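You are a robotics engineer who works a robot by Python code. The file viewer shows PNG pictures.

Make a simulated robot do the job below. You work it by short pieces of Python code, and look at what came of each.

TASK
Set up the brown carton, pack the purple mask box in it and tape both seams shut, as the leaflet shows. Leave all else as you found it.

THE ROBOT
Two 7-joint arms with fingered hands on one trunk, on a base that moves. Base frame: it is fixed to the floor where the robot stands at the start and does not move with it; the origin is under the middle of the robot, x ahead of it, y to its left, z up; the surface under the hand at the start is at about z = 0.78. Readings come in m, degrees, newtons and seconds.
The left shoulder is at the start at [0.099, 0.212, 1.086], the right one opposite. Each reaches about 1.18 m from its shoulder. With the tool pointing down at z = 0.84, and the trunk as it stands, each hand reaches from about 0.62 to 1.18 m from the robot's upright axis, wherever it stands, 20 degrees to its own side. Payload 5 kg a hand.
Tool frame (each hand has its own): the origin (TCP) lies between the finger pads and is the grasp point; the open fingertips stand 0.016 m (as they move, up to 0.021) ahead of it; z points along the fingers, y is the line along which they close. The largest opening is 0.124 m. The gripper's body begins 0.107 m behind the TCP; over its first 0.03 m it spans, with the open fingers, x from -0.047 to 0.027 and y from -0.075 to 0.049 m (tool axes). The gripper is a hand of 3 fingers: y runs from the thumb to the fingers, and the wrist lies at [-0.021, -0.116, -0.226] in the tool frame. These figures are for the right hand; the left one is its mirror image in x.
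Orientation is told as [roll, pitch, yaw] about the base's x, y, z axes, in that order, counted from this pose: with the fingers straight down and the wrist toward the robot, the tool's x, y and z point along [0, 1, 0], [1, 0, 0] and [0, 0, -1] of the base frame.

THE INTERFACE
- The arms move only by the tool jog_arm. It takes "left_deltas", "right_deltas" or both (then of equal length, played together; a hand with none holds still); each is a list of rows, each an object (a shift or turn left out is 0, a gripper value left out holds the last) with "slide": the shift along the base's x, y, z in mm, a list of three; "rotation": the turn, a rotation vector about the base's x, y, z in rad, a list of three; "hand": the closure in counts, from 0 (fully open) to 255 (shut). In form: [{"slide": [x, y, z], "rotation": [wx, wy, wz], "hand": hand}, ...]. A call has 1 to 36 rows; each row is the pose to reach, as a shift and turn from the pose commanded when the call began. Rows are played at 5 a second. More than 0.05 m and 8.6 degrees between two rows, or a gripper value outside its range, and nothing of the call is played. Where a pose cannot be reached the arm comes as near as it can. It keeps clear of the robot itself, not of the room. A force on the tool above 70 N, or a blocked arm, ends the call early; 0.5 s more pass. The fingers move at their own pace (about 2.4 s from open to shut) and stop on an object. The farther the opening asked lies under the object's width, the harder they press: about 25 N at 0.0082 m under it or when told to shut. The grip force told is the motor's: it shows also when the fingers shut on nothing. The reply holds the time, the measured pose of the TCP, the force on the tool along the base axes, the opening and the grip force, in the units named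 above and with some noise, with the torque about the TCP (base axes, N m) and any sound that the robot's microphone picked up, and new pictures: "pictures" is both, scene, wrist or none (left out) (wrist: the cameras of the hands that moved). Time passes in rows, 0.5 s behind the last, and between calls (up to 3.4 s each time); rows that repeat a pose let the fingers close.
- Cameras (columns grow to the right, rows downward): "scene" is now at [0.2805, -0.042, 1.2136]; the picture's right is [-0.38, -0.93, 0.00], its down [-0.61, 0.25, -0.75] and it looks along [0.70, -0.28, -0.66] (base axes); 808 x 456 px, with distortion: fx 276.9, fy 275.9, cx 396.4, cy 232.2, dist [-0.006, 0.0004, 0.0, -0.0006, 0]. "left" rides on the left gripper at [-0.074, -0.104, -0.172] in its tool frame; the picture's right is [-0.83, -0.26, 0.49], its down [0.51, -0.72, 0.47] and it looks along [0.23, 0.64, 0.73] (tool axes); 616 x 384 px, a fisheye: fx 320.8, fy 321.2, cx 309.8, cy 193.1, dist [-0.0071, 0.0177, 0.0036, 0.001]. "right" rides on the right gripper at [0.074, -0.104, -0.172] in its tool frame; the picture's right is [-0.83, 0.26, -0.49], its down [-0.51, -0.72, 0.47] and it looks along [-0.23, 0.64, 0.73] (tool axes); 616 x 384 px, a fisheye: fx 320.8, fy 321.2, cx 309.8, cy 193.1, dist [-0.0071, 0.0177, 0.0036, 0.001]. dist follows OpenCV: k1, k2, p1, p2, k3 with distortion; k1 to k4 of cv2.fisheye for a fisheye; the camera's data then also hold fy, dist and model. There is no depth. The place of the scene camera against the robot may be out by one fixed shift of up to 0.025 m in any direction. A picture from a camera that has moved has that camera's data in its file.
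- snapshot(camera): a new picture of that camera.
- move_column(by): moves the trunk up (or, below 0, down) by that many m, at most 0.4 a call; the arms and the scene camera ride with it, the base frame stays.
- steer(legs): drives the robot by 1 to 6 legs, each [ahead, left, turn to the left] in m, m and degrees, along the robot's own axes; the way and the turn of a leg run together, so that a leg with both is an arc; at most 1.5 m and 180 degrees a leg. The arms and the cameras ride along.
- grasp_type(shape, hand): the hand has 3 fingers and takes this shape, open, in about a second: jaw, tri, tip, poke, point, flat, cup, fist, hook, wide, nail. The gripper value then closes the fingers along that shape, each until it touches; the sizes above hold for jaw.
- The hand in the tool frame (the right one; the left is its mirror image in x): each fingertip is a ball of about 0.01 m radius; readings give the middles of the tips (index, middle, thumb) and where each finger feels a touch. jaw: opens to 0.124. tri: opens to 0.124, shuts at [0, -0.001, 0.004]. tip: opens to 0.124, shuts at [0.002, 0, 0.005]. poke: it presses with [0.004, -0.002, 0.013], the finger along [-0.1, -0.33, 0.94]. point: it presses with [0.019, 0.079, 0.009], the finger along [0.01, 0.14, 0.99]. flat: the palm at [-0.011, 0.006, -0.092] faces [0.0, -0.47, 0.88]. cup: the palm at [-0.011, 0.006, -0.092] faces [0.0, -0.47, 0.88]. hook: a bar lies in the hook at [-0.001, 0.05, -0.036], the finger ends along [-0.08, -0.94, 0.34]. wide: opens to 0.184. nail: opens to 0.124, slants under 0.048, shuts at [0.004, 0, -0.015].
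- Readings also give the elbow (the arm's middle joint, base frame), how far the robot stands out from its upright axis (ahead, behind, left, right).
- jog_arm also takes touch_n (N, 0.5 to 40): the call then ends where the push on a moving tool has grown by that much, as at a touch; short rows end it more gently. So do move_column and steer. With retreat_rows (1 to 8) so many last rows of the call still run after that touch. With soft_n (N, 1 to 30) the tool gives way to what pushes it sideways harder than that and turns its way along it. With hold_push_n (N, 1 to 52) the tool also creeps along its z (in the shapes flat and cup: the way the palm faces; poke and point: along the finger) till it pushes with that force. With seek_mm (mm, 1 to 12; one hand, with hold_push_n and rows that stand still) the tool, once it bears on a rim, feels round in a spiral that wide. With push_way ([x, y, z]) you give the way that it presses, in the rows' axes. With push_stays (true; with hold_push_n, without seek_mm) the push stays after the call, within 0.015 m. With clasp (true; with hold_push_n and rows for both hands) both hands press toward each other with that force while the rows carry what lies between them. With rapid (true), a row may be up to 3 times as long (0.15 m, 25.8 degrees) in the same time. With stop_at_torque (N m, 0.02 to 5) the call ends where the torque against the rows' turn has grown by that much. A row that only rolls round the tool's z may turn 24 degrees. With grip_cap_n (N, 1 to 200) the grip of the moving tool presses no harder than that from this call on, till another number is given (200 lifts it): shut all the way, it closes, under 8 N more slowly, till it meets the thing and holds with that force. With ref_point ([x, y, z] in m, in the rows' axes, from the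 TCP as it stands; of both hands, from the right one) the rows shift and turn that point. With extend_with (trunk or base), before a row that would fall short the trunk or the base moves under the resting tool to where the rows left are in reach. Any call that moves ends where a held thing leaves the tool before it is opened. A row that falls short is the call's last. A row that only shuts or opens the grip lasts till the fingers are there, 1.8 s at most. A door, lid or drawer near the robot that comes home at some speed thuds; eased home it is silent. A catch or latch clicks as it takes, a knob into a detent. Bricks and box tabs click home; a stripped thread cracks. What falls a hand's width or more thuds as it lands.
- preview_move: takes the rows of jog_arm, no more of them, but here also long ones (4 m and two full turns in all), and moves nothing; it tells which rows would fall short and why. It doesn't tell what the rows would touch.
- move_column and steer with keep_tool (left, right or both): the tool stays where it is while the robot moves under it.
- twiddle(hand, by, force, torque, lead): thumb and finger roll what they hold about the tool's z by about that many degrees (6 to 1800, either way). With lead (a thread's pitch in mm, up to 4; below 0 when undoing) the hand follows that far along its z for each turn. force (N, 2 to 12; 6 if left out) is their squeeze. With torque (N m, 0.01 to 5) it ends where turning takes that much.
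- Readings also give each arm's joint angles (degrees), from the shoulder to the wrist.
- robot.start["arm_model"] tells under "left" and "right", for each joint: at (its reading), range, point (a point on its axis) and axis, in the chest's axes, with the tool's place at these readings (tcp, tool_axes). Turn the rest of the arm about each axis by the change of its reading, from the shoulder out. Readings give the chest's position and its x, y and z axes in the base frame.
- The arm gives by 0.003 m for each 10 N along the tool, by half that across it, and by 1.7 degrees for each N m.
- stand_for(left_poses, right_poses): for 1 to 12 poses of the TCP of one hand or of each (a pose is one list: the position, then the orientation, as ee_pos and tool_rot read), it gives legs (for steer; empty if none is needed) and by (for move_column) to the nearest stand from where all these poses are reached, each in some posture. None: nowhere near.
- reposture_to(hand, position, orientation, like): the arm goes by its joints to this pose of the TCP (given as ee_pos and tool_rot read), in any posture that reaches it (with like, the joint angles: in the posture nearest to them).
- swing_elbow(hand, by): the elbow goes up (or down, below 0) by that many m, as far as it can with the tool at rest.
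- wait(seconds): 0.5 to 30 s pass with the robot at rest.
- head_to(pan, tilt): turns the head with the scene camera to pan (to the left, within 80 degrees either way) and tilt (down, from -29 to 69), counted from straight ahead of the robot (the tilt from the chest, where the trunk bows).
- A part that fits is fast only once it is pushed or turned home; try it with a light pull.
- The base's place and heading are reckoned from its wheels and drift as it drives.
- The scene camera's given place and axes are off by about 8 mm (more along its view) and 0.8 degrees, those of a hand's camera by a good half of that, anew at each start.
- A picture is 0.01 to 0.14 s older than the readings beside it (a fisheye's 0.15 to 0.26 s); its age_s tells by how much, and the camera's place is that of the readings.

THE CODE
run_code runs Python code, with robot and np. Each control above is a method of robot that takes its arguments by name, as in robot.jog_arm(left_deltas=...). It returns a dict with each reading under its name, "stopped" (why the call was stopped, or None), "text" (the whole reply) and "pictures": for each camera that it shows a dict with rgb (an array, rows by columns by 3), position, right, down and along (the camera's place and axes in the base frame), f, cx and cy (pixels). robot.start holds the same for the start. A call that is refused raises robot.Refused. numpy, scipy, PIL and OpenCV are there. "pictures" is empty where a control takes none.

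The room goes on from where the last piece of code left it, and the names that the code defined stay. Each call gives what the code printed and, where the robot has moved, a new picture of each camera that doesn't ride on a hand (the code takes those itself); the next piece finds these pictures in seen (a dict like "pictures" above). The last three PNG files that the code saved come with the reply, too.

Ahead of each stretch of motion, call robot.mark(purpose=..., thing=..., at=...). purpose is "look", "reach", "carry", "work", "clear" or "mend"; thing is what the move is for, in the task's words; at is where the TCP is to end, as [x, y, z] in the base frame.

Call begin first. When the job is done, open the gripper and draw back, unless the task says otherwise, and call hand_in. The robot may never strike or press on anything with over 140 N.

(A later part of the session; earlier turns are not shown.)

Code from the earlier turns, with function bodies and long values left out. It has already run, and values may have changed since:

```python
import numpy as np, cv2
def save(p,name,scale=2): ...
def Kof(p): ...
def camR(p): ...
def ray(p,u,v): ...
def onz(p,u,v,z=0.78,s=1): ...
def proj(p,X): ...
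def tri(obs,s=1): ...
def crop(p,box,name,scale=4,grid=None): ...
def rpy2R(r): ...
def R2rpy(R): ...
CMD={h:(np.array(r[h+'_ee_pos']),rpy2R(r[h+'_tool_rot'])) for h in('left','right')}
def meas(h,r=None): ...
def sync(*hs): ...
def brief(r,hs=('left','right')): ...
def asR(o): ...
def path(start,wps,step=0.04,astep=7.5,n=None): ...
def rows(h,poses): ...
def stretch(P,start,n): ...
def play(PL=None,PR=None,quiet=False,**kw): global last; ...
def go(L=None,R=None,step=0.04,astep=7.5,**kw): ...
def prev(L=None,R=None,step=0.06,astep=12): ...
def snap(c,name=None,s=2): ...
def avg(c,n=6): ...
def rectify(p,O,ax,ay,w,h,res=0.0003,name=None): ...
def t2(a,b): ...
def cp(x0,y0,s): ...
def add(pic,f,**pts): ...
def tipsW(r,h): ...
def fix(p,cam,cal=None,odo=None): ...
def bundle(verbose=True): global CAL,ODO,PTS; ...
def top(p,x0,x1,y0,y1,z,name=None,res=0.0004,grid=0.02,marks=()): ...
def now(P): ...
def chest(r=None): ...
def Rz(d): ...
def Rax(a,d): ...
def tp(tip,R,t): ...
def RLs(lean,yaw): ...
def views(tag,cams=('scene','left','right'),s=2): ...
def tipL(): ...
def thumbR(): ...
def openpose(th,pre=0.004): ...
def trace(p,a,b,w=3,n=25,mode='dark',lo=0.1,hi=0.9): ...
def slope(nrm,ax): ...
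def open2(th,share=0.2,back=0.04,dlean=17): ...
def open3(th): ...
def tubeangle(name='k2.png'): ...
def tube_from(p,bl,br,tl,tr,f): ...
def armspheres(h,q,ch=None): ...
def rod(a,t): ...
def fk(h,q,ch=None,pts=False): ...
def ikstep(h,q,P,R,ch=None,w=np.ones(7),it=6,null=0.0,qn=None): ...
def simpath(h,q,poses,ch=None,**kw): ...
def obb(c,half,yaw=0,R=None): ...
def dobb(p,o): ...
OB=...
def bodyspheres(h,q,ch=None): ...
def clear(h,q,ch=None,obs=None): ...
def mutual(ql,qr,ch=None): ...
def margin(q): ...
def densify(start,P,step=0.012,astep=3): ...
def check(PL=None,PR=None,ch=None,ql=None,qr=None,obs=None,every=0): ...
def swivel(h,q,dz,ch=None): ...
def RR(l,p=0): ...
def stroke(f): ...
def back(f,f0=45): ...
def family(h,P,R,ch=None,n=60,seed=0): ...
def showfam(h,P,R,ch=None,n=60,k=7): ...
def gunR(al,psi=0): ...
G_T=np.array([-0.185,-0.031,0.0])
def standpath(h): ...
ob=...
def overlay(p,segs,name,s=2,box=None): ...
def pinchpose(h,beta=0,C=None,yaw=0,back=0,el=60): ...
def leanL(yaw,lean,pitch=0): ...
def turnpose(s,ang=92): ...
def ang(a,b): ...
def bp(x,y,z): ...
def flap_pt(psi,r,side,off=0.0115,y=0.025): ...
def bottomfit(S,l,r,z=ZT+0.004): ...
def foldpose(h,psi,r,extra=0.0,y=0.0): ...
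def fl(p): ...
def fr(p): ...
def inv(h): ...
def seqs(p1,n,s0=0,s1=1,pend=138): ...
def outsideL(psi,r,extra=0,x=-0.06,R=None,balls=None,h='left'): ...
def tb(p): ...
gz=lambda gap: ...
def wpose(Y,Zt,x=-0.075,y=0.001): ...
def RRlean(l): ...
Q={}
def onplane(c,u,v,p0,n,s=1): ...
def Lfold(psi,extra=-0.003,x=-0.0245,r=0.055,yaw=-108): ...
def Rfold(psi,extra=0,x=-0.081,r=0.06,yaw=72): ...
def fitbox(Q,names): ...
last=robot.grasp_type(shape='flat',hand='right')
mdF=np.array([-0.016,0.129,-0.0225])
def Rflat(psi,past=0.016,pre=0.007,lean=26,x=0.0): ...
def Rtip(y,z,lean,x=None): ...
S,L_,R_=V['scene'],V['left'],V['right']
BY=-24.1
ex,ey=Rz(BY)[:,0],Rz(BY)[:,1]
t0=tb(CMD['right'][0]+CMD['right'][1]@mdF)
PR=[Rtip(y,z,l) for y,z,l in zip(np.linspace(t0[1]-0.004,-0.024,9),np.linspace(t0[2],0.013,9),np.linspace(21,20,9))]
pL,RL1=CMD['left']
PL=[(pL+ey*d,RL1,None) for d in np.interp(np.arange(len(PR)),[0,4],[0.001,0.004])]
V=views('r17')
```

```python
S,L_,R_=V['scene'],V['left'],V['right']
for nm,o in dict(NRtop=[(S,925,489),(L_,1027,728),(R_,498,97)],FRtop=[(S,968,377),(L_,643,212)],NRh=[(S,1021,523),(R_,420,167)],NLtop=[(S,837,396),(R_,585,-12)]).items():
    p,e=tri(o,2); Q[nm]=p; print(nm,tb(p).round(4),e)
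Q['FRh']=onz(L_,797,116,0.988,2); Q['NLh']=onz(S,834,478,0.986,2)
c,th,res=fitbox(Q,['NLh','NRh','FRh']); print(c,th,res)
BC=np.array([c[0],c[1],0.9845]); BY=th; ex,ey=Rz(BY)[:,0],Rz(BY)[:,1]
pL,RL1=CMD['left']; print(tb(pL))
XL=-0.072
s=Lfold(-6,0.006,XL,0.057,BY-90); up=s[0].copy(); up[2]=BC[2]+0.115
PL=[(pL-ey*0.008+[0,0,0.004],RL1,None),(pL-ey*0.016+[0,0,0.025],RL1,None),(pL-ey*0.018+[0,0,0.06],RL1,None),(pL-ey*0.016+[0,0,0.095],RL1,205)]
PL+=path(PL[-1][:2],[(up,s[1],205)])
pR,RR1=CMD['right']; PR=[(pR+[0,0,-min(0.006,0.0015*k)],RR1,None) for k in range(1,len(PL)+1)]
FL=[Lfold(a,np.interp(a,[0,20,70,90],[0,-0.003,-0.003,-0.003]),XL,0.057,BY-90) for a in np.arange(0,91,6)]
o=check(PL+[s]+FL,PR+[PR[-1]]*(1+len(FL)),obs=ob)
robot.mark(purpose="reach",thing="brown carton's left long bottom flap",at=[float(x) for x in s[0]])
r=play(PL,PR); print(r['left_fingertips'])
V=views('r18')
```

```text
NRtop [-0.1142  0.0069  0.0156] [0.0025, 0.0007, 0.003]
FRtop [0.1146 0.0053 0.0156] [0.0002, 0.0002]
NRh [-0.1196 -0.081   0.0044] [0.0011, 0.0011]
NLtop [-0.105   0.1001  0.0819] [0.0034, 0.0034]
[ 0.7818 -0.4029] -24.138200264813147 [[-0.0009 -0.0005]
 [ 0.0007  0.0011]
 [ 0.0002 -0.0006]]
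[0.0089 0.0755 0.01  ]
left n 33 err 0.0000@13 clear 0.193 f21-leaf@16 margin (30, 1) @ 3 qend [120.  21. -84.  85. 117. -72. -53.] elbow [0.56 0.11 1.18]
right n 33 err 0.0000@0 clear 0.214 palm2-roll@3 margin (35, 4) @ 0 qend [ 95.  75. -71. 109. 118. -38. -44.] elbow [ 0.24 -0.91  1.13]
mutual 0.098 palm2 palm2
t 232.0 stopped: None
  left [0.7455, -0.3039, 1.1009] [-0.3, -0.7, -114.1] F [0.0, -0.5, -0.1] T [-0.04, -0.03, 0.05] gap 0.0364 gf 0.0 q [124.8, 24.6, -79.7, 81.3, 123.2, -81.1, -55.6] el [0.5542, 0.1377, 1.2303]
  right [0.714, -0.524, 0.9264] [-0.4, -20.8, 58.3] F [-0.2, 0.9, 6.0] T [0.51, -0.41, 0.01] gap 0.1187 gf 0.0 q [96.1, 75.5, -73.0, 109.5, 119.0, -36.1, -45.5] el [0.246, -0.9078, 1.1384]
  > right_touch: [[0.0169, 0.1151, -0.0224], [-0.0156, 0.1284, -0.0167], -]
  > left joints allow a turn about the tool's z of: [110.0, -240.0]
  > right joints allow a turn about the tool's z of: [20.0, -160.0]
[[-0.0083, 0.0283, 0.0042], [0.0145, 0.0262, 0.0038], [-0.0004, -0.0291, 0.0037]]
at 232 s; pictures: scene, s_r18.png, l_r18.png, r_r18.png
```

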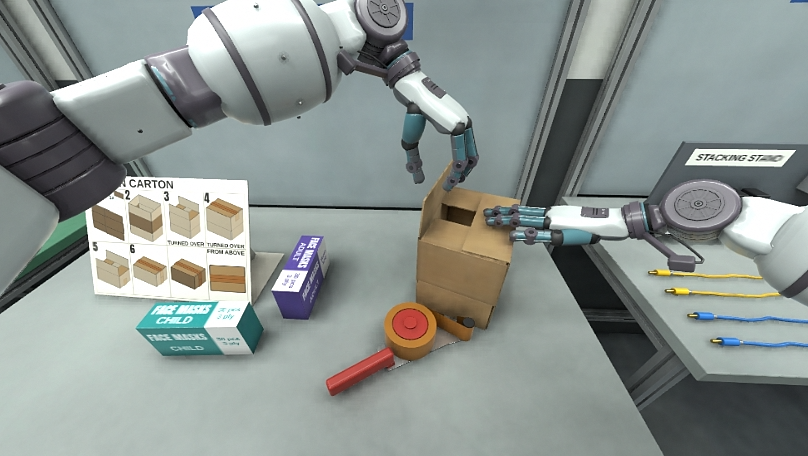

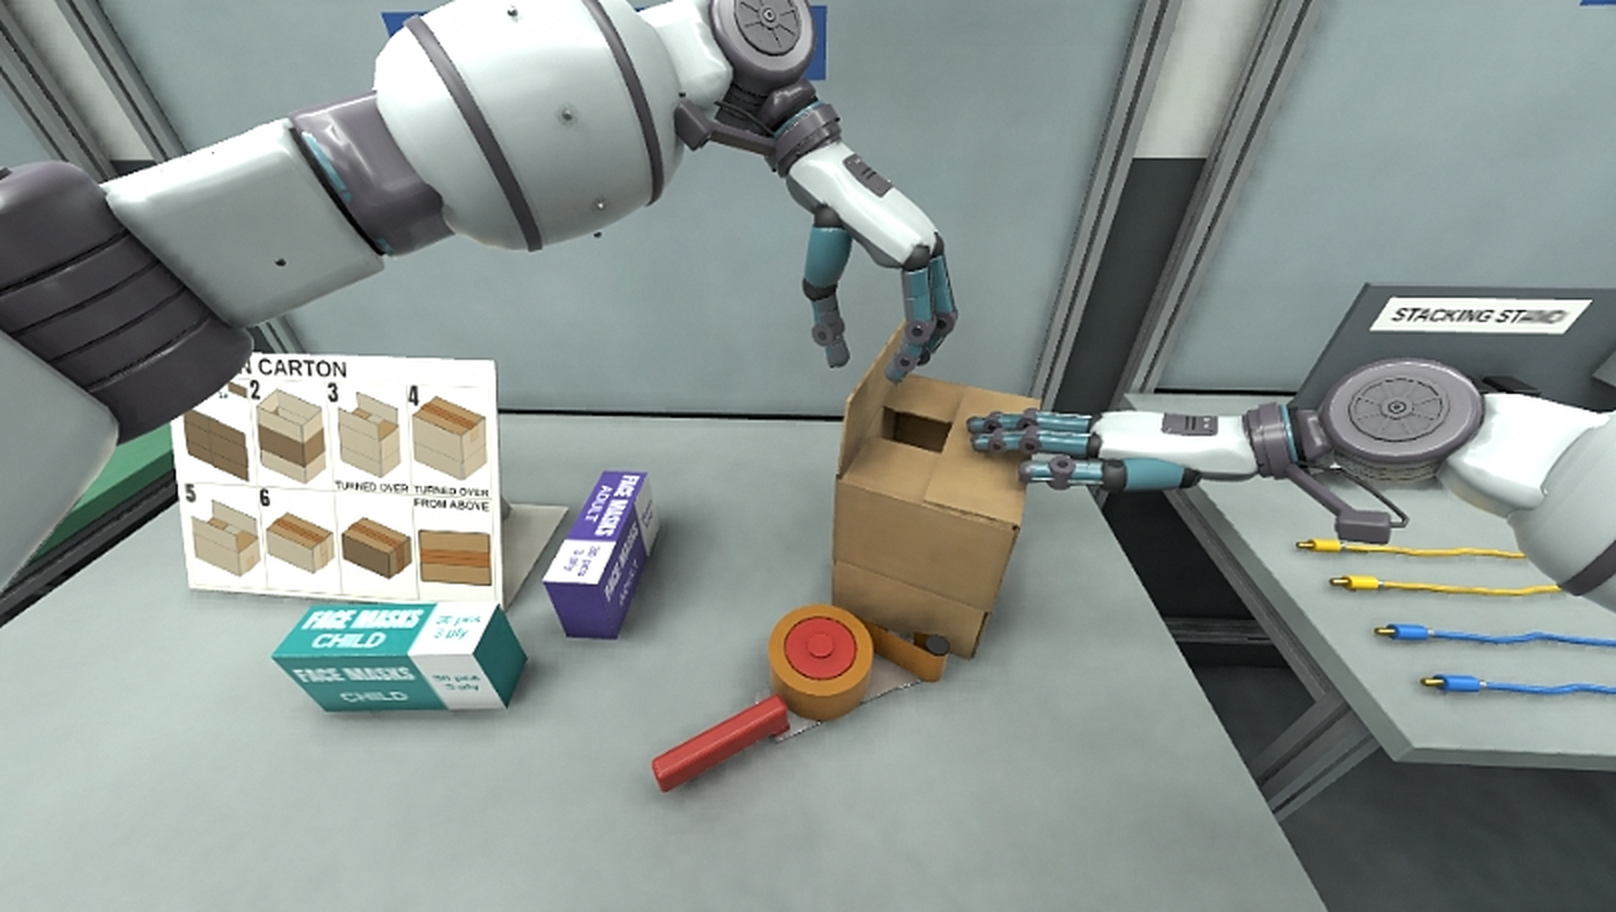

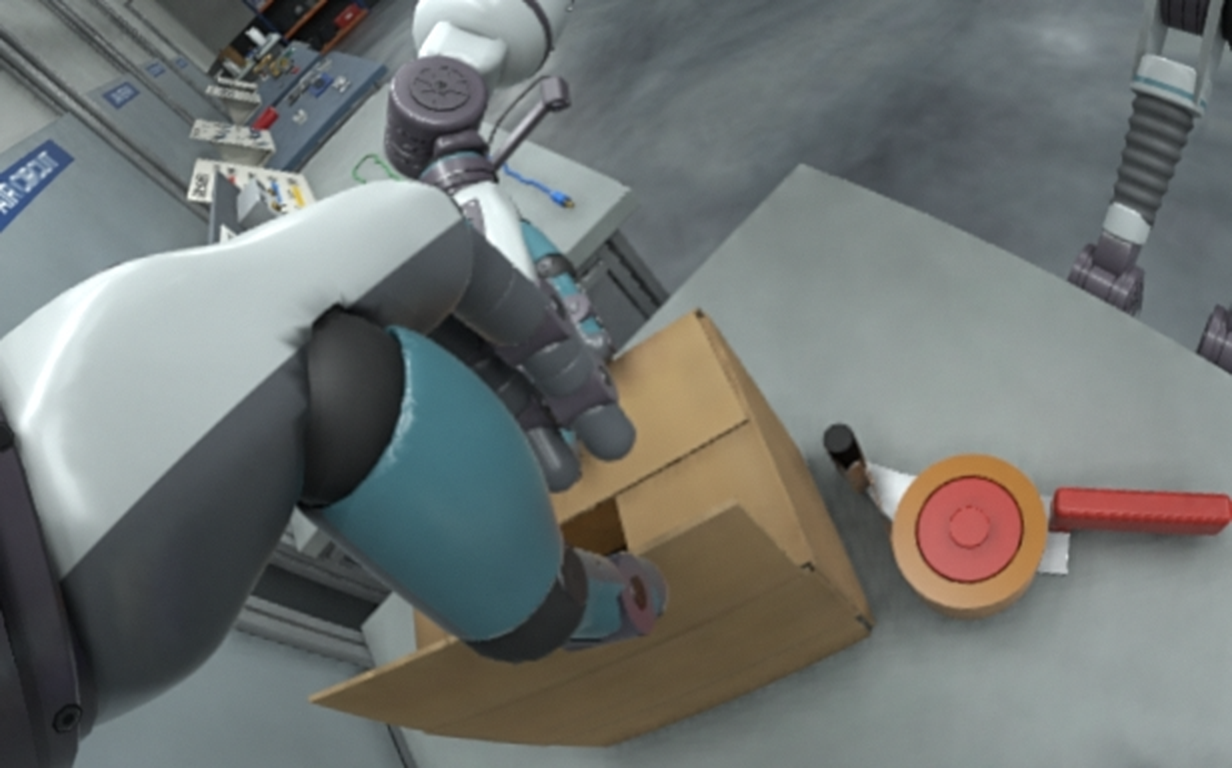

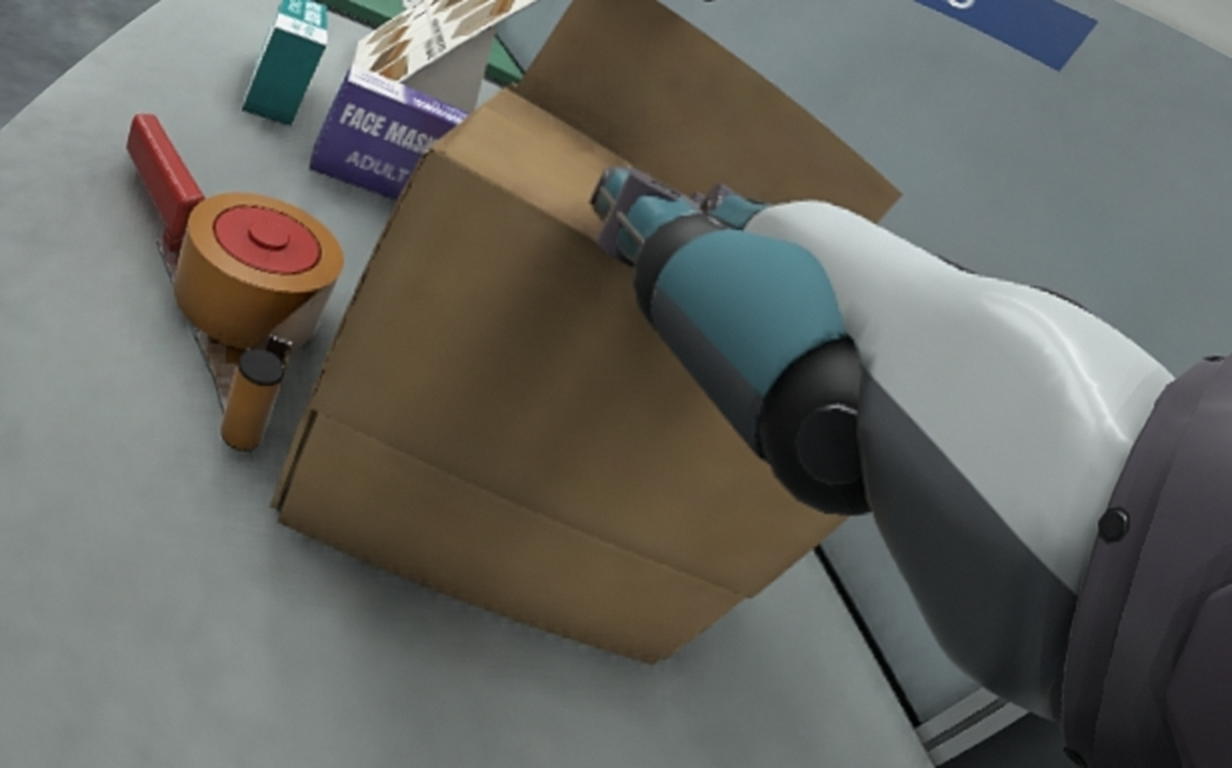

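```python
S,L_,R_=V['scene'],V['left'],V['right']
for nm,o in dict(NLtop=[(S,849,401),(L_,738,504)],FLtop=[(L_,311,699),(R_,902,193)],NRh=[(S,1019,528),(R_,426,153),(L_,702,309)],NLh=[(S,835,481),(L_,813,567)],seam=[(S,925,499),(L_,748,421)]).items():
    p,e=tri(o,2); Q[nm]=p; print(nm,tb(p).round(4),e)
XL=-0.08; thW=np.array([[0,-0.028,0.0035]])
s=Lfold(0,0.004,XL,0.057,BY-90)
FL=[Lfold(a,np.interp(a,[0,20,70,90],[0,-0.003,-0.003,-0.003]),XL,0.057,BY-90) for a in np.arange(6,91,6)]
pR,RR1=CMD['right']
robot.mark(purpose="work",thing="brown carton's left long bottom flap",at=[float(x) for x in FL[-1][0]])
r=play(path(CMD['left'],[s[:2]],0.02),path(CMD['right'],[(pR+[0,0,-0.004],RR1,None,3)]))
r=play(FL+[FL[-1]]*2,None,touch_n=18); brief(r,('right',))
V=views('r19')
```

```text
NLtop [-0.1093  0.0801  0.0886] [0.0002, 0.0002]
FLtop [0.1226 0.0767 0.0904] [0.0025, 0.0025]
NRh [-0.1221 -0.0878  0.0035] [0.0006, 0.0006, 0.0005]
NLh [-0.1154  0.0848 -0.0004] [0.0032, 0.0032]
seam [-0.1163 -0.0022  0.0045] [0.0002, 0.0002]
t 233.0 stopped: None
  left [0.7347, -0.3078, 1.0481] [-0.3, -0.5, -113.9] F [1.2, -0.6, -1.2] T [-0.01, 0.03, -0.06] gap 0.0364 gf 0.1 q [121.5, 25.7, -81.1, 85.0, 120.6, -77.5, -55.3] el [0.5506, 0.1488, 1.2021]
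  right [0.7148, -0.5226, 0.9244] [-0.5, -21.4, 58.3] F [-1.6, 0.0, 7.4] T [0.74, -0.55, 0.06] gap 0.1187 gf 0.0 q [95.6, 75.5, -72.8, 109.4, 119.6, -35.6, -46.3] el [0.2454, -0.9062, 1.1335]
  > right_touch: [[0.0172, 0.1157, -0.023], [-0.0154, 0.1292, -0.0179], -]
  > left joints allow a turn about the tool's z of: [120.0, -240.0]
  > right joints allow a turn about the tool's z of: [20.0, -160.0]
t 237.8 stopped: None
  left [0.7055, -0.3764, 1.0047] [-0.2, 0.0, -114.1] F [1.1, 3.3, 10.4] T [0.37, -0.15, -0.01] gap 0.0362 gf 0.0 q [119.8, 21.0, -83.5, 87.3, 116.9, -71.5, -50.8] el [0.5616, 0.1099, 1.1828]
  > left_mean force: [1.49, 3.48, 9.12]
  > left_touch: [-, -, [-0.0037, -0.0343, 0.0156]]
  > right_mean force: [0.99, -3.13, 7.58]
  > right_touch: [[0.0162, 0.116, -0.0225], [-0.0149, 0.1288, -0.0164], -]
  > left joints allow a turn about the tool's z of: [130.0, -210.0]
t 237.8 stopped: None
  right [0.7137, -0.5268, 0.9242] [-0.4, -21.5, 57.6] F [1.3, -3.1, 8.0] T [0.82, -0.43, -0.31] gap 0.0 gf 0.0 q [95.7, 75.8, -72.8, 109.5, 119.5, -35.2, -45.8] el [0.2408, -0.909, 1.1345]
  > left_mean force: [1.49, 3.48, 9.12]
  > left_touch: [-, -, [-0.0037, -0.0343, 0.0156]]
  > right_mean force: [0.99, -3.13, 7.58]
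  > right_touch: [[0.0162, 0.116, -0.0225], [-0.0149, 0.1288, -0.0164], -]
  > left joints allow a turn about the tool's z of: [130.0, -210.0]
at 238 s; pictures: scene, s_r19.png, l_r19.png, r_r19.png
```

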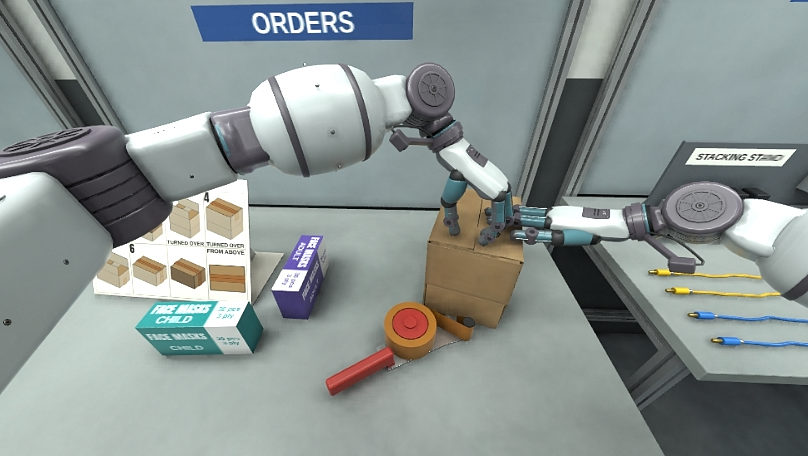

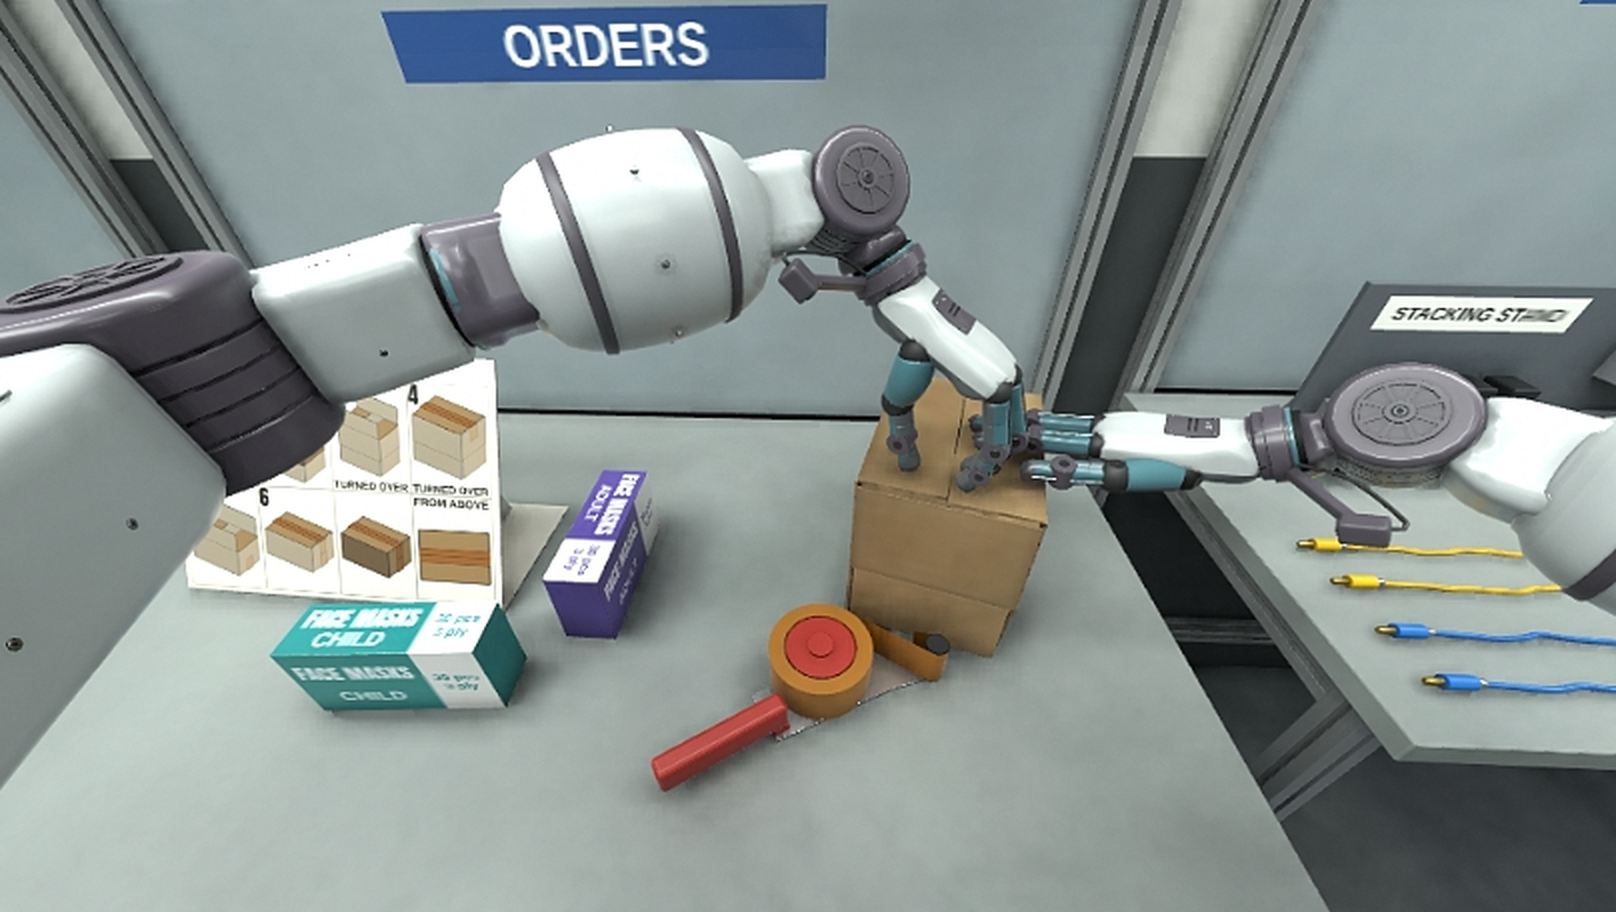

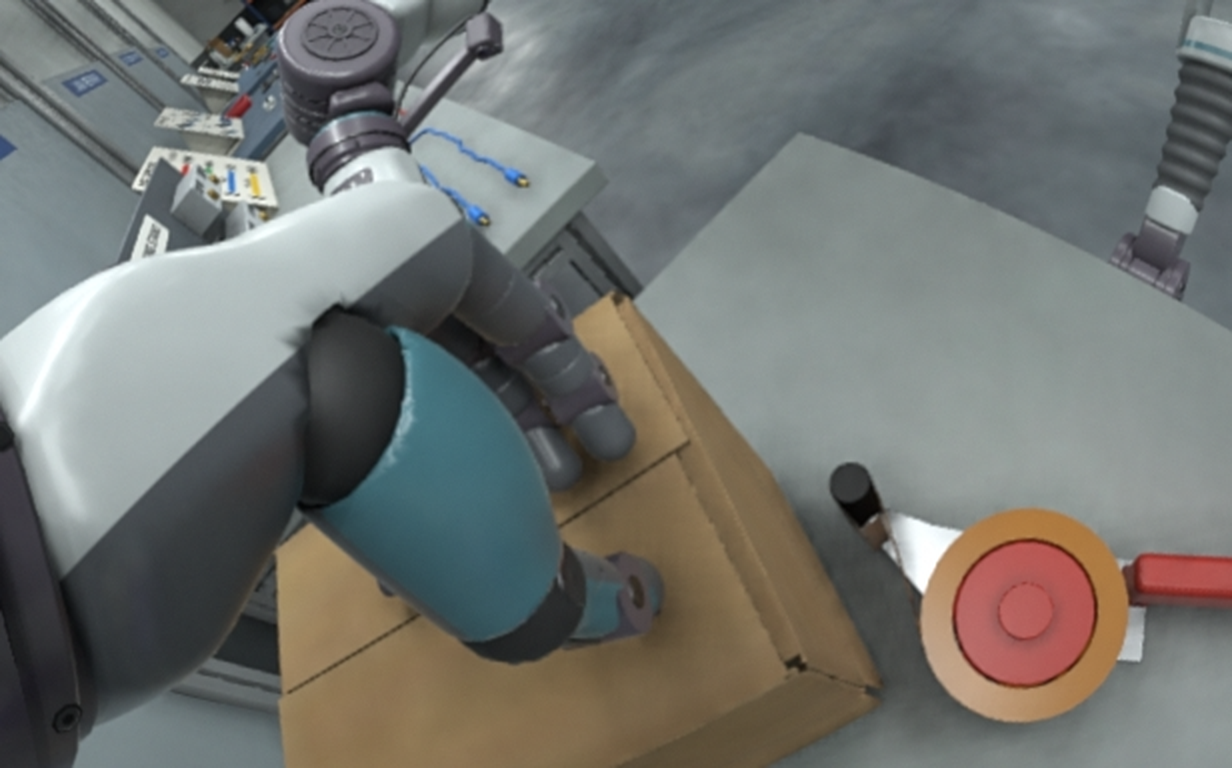

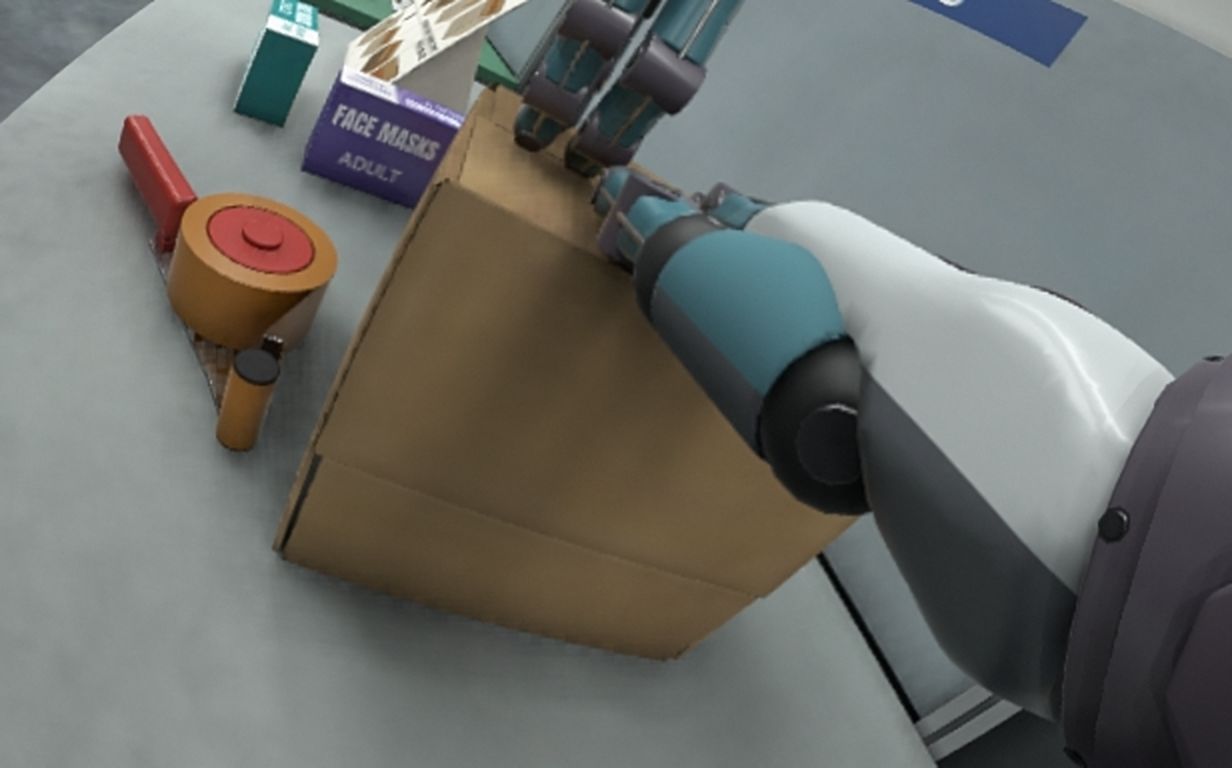

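```python
Sa=fix(avg('scene'),'scene'); La=fix(avg('left'),'left')
def topv(c,name,z=0.989,res=0.0003):
    top(c,BC[0]-0.17,BC[0]+0.17,BC[1]-0.16,BC[1]+0.15,z,name,res)
topv(Sa,'c1.png'); topv(La,'c2.png')
S,L_,R_=V['scene'],V['left'],V['right']
for nm,o in dict(NRh=[(S,1046,524),(R_,441,181),(L_,618,292)],NLh=[(S,856,485),(L_,806,668),(R_,486,88)],seamR=[(S,948,503),(L_,689,443),(R_,476,115)]).items():
    p,e=tri(o,2); Q[nm]=p; print(nm,p.round(4),tb(p).round(4),e)
print([t.round(4) for t in tipsW(last,'left')])
```

```text
NRh [ 0.6359 -0.4569  0.9883] [-0.1111 -0.109   0.0038] [0.0011, 0.0018, 0.0008]
NLh [ 0.6977 -0.2959  0.986 ] [-0.1206  0.0633  0.0015] [0.0012, 0.0012, 0.0008]
seamR [ 0.6675 -0.3771  0.9893] [-0.1149 -0.0232  0.0048] [0.0008, 0.0014, 0.0009]
[array([ 0.6864, -0.3988,  1.0005]), array([ 0.708 , -0.4062,  1.0008]), array([ 0.7189, -0.3506,  1.0008])]
at 238 s; pictures: c1.png, c2.png
```

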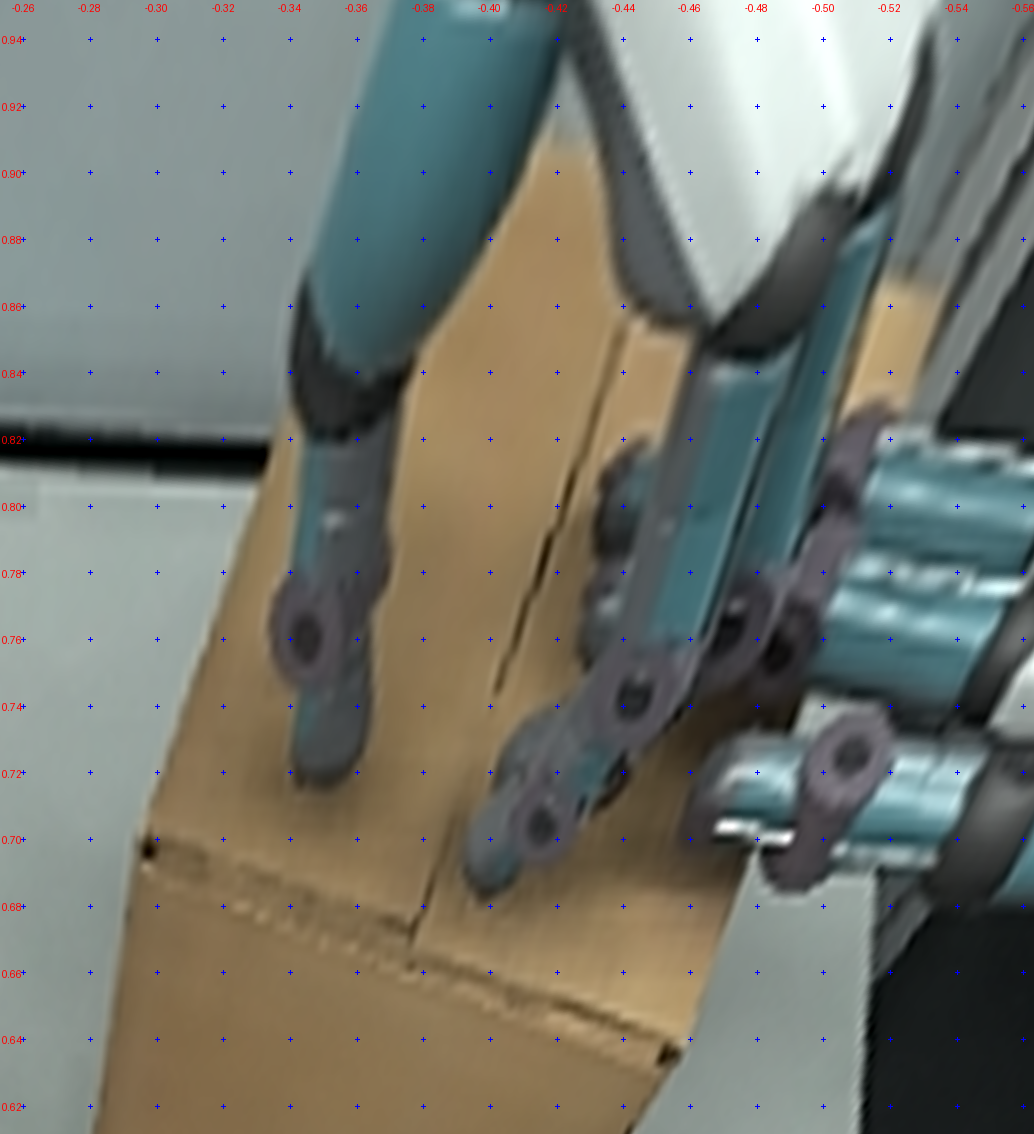

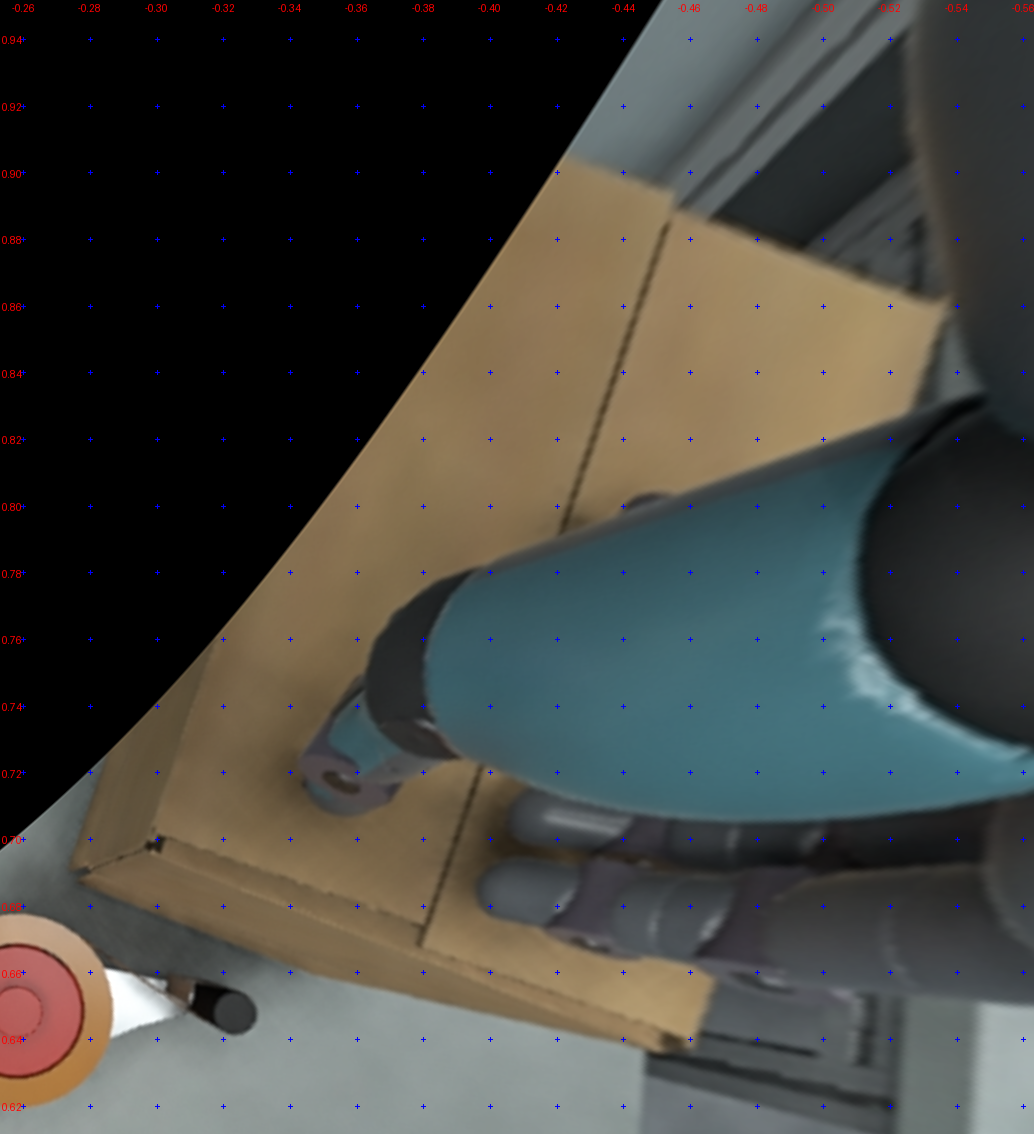

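```python
BC=np.array([0.781,-0.4160,0.9845]); BY=-18.9; ex,ey=Rz(BY)[:,0],Rz(BY)[:,1]
print(robot.start['arm_model']['right']['range']); print(OB.keys(), ob.keys())
print(G_T, last['chest'] if 'chest' in last else [k for k in last if 'chest' in k])
```

```text
[[-66.0, 170.0], [-23.0, 147.0], [-147.0, 147.0], [2.0, 144.0], [-164.0, 164.0], [-115.0, 115.0], [-172.0, 172.0]]
dict_keys(['table', 'wall', 'purple', 'teal', 'leaf', 'roll', 'handle', 'table2', 'stand2', 'tube']) dict_keys(['table', 'wall', 'purple', 'teal', 'leaf', 'roll', 'handle', 'table2', 'stand2'])
[-0.185 -0.031  0.   ] ['chest position', 'chest axes']
at 238 s; pictures: none, as the robot has not moved
```

```python
ob2=dict(ob); ob2['carton']=obb([BC[0],BC[1],0.885],[0.122,0.087,0.105],BY)
ob3={k:v for k,v in ob2.items() if k not in('roll','handle')}
RG=rpy2R([0,0,28.6]); PG=np.array([0.557,-0.20,0.814])
def gp(x,z,al,y=0.0,G=None):
    R=gunR(al,BY); return (bp(x,y,z)-R@(G_T if G is None else G),R,None)
pR,RR1=CMD['right']
P1=path(CMD['right'],[(pR+[0,0,0.02]-ey*0.02,RR1),([0.60,-0.50,0.97],[0,-8,48]),([0.545,-0.30,0.93],[0,0,32]),(PG+[0,0,0.07],RG),(PG,RG)])
o=check(None,P1,obs=ob2,every=3); q1=o['right'][-1]
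P2=path((PG,RG),[(PG+[-0.01,0,0.03],RG),(gp(-0.19,0.0,90,-0.15)[0],gunR(90,BY+20)),gp(-0.02,0.035,95,-0.14)[:2],gp(0.16,0.02,100,-0.05)[:2],gp(0.15,-0.05,105)[:2],gp(0.133,0.003,105)[:2],gp(0.12,0.0165,100)[:2],gp(-0.01,0.0165,100)[:2]])
o=check(None,P2,qr=q1,obs=ob3,every=3); q2=o['right'][-1]
P3=path(P2[-1][:2],[gp(-0.115,0.0165,80)[:2],gp(-0.133,0.0,45)[:2],gp(-0.133,-0.06,38)[:2],gp(-0.14,-0.06,80)[:2]])
o=check(None,P3,qr=q2,obs=ob3,every=2)
La=fix(avg('left'),'left'); Ra_=fix(avg('right'),'right'); crop(La,(400,220,616,384),'c1.png',5,10); crop(Ra_,(50,50,190,235),'c2.png',6,10)
```

```text
right n 15 err 0.0000@10 clear 0.052 palm2-roll@14 margin (1, 4) @ 9 qend [ 96.  38. -87. 133.  33. -79.  68.] elbow [ 0.47 -0.72  1.02]
    0 [ 97.  78. -72. 109. 121. -39. -46.] 0.064 palm2-carton
    3 [104.  83. -74. 131.  89. -46.  -1.] 0.069 palm2-carton
    6 [104.  71. -76. 139.  65. -57.  33.] 0.065 palm2-carton
    9 [105.  54. -78. 143.  52. -76.  57.] 0.099 palm2-carton
    12 [101.  37. -83. 136.  42. -83.  68.] 0.096 f21-carton
mutual 0.055 palm2 palm2
right n 35 err 0.0104@16 clear 0.064 palm2-carton@5 margin (0, 1) @ 13 qend [ 157.   63. -137.  113.  132.   15.   68.] elbow [ 0.31 -0.86  1.31]
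    0 [ 98.  38. -86. 136.  36. -82.  69.] 0.091 f21-carton
    3 [ 96.  58. -75. 140.  50. -59.  69.] 0.073 palm2-carton
    6 [ 94.  76. -69. 139.  72. -34.  63.] 0.068 palm2-carton
    9 [ 91.  88. -66. 134. 122. -19.  29.] 0.108 palm2-carton
    12 [ 158.   97. -130.  130.  162.  -22.    6.] 0.179 palm2-carton
    15 [ 170.   95. -139.  124.  163.  -16.   15.] 0.217 palm2-carton
    18 [104.  85. -72. 116. 127.  -6.  56.] 0.230 palm2-carton
    21 [107.  72. -74. 101. 123. -11.  59.] 0.197 palm2-carton
    24 [107.  59. -70.  83. 126. -18.  54.] 0.136 palm2-wall
    27 [105.  55. -75.  81. 125. -14.  57.] 0.112 flange-carton
    30 [118.  60. -87.  91. 117.  -7.  69.] 0.161 palm2-wall
    33 [ 151.   62. -130.  108.  126.   11.   72.] 0.151 palm2-carton
mutual 0.045 palm2 palm2
right n 18 err 0.0020@9 clear 0.090 palm2-carton@15 margin (0, 4) @ 9 qend [ 151.   71. -143.  138.  127.   41.   37.] elbow [ 0.26 -0.9   1.25]
    0 [ 161.   63. -141.  118.  134.   20.   62.] 0.155 palm2-carton
    2 [ 165.   67. -146.  128.  136.   28.   50.] 0.157 flange-carton
    4 [ 165.   71. -146.  137.  136.   35.   38.] 0.161 palm1-carton
    6 [ 158.   72. -146.  141.  122.   45.   32.] 0.147 palm1-carton
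    8 [ 150.   72. -146.  143.  108.   54.   24.] 0.148 palm1-carton
    10 [ 140.   69. -146.  142.   94.   63.   17.] 0.139 palm1-carton
    12 [ 136.   67. -146.  139.   94.   64.   19.] 0.109 palm2-carton
    14 [ 141.   70. -144.  140.  106.   56.   28.] 0.093 palm2-carton
    16 [ 147.   71. -143.  139.  120.   46.   35.] 0.091 palm2-carton
mutual 0.039 palm2 palm2
at 238 s; pictures: c1.png, c2.png
```

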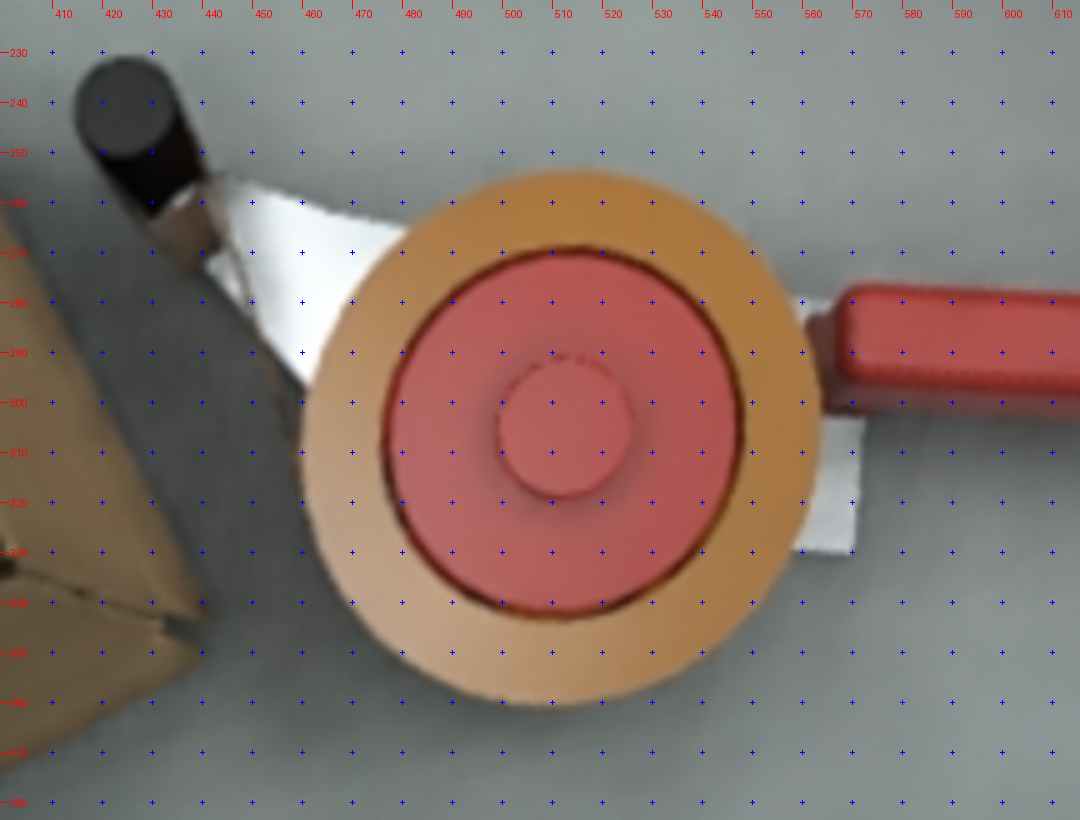

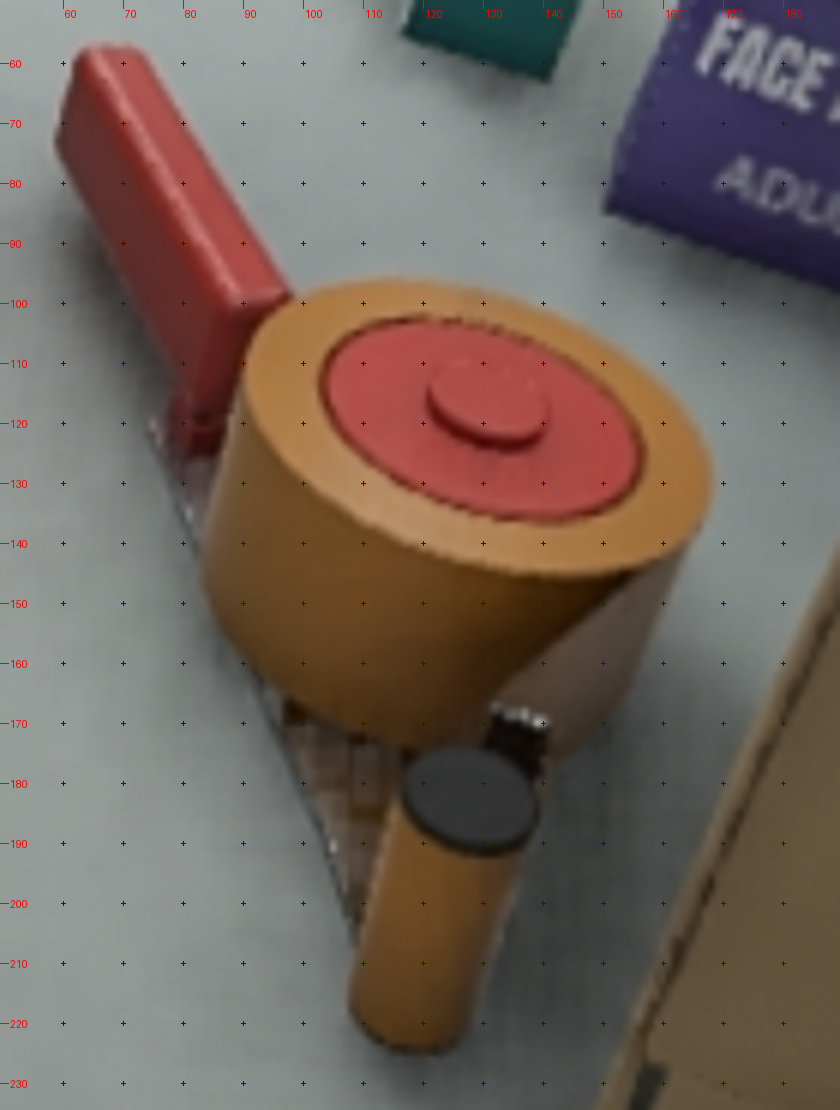

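```python
import time
c0,C0=chest(); base0=np.array(last['robot x, y, heading'])
def chs(dx,dy,dth=0,dz=0):
    b=np.array([base0[0],base0[1],0]); R=Rz(dth); return (b+R@(c0-b)+[dx,dy,dz],R@C0)
def shiftq(h,q,pose,dx,dy,dth=0,dz=0,n=10):
    for k in range(1,n+1):
        q,e=ikstep(h,q,pose[0],pose[1],chs(dx*k/n,dy*k/n,dth*k/n,dz*k/n))
    return q
def runq(h,q,start,P,ch,step=0.025,astep=5):
    o=simpath(h,q,densify(start,P,step,astep),ch); return np.array([x[0] for x in o]),max(x[1] for x in o)
qL=np.array(last['left_joint angles']); qR=np.array(last['right_joint angles'])
t=time.time()
for dx,dy,dth in [(0,0,0),(-0.08,0,0),(-0.12,0,0),(-0.16,0,0),(-0.12,0.05,0),(-0.12,-0.05,0),(-0.12,0,-10),(-0.12,0.05,-10),(-0.12,0,10),(-0.2,0,0)]:
    ch=chs(dx,dy,dth); ql=shiftq('left',qL,fk('left',qL),dx,dy,dth); q=shiftq('right',qR,fk('right',qR),dx,dy,dth)
    s='%s L %s J4 %d |'%((dx,dy,dth),margin(ql),ql[3]); st=CMD['right']
    for P in (P1,P2,P3):
        qs,e=runq('right',q,st,P,ch); q=qs[-1]; st=P[-1][:2]
        s+=' m%s e%.3f jump%d'%(min(margin(x) for x in qs),e,np.abs(np.diff(qs,axis=0)).max())
        if P is P1: s+=' elz %.2f cl %.3f'%(fk('right',q,ch,True)[2][3][2],clear('right',q,ch,ob3)[0])
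        s+=' |'
    print(s)
print(time.time()-t)
```

```text
(0, 0, 0) L (43, 6) J4 87 | m(1, 4) e0.000 jump7 elz 1.02 cl 0.082 | m(0, 5) e0.010 jump59 | m(1, 4) e0.003 jump4 |
(-0.08, 0, 0) L (38, 6) J4 71 | m(12, 4) e0.000 jump7 elz 1.06 cl 0.109 | m(4, 5) e0.000 jump22 | m(10, 4) e0.000 jump6 |
(-0.12, 0, 0) L (35, 2) J4 61 | m(18, 4) e0.000 jump7 elz 1.07 cl 0.109 | m(6, 5) e0.000 jump19 | m(3, 3) e0.000 jump5 |
(-0.16, 0, 0) L (30, 2) J4 49 | m(24, 4) e0.000 jump7 elz 1.08 cl 0.109 | m(3, 5) e0.000 jump6 | m(21, 4) e0.000 jump3 |
(-0.12, 0.05, 0) L (29, 2) J4 56 | m(17, 4) e0.000 jump6 elz 1.07 cl 0.109 | m(2, 5) e0.000 jump15 | m(17, 4) e0.000 jump17 |
(-0.12, -0.05, 0) L (34, 6) J4 64 | m(19, 4) e0.000 jump7 elz 1.07 cl 0.109 | m(9, 5) e0.000 jump7 | m(7, 3) e0.000 jump3 |
(-0.12, 0, -10) L (37, 6) J4 71 | m(24, 4) e0.000 jump7 elz 1.09 cl 0.109 | m(19, 5) e0.000 jump6 | m(20, 4) e0.000 jump4 |
(-0.12, 0.05, -10) L (38, 6) J4 67 | m(23, 4) e0.000 jump6 elz 1.09 cl 0.109 | m(10, 5) e0.000 jump7 | m(22, 4) e0.000 jump3 |
(-0.12, 0, 10) L (19, 2) J4 48 | m(13, 4) e0.000 jump7 elz 1.05 cl 0.109 | m(0, 1) e0.010 jump59 | m(11, 4) e0.000 jump5 |
(-0.2, 0, 0) L (22, 2) J4 31 | m(30, 4) e0.000 jump7 elz 1.10 cl 0.109 | m(8, 4) e0.018 jump18 | m(27, 4) e0.000 jump4 |
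4.991199731826782
at 238 s; pictures: none, as the robot has not moved
```

```python
pL,RL1=CMD['left']; pR,RR1=CMD['right']
robot.mark(purpose="work",thing="brown carton's long bottom flaps",at=[float(x) for x in pL+[0,0,-0.006]])
PL=[(pL+[0,0,-d]+ey*0.0005*k,RL1,None) for k,d in enumerate((0.002,0.004,0.0055,0.0065,0.0065,0.0065,0.0065,0.0065))]
PR=[(pR+[0,0,z]-ey*y,RR1,None) for z,y in ((0,0),(0,0),(0.003,0),(0.010,0),(0.022,0.003),(0.04,0.015),(0.055,0.035),(0.06,0.05))]
r=play(PL,PR)
V=views('r20',('scene','left'))
```

```text
t 240.6 stopped: None
  left [0.7055, -0.3729, 1.003] [-0.1, 0.1, -114.1] F [1.5, -0.9, 20.6] T [0.5, -0.12, -0.05] gap 0.0382 gf 0.0 q [119.6, 21.2, -83.4, 87.3, 116.8, -71.8, -51.0] el [0.5637, 0.1122, 1.1818]
  right [0.6974, -0.5727, 0.9813] [-0.3, -19.7, 58.4] F [-0.1, -0.6, 0.7] T [-0.01, 0.0, -0.03] gap 0.119 gf 0.1 q [97.6, 80.1, -68.4, 109.0, 123.2, -43.8, -46.7] el [0.2126, -0.9154, 1.1539]
  > left_touch: [[-0.0132, 0.0281, 0.016], -, [-0.0051, -0.0325, 0.0164]]
  > left joints allow a turn about the tool's z of: [130.0, -210.0]
  > right joints allow a turn about the tool's z of: [180.0, -150.0]
at 241 s; pictures: scene, s_r20.png, l_r20.png
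```

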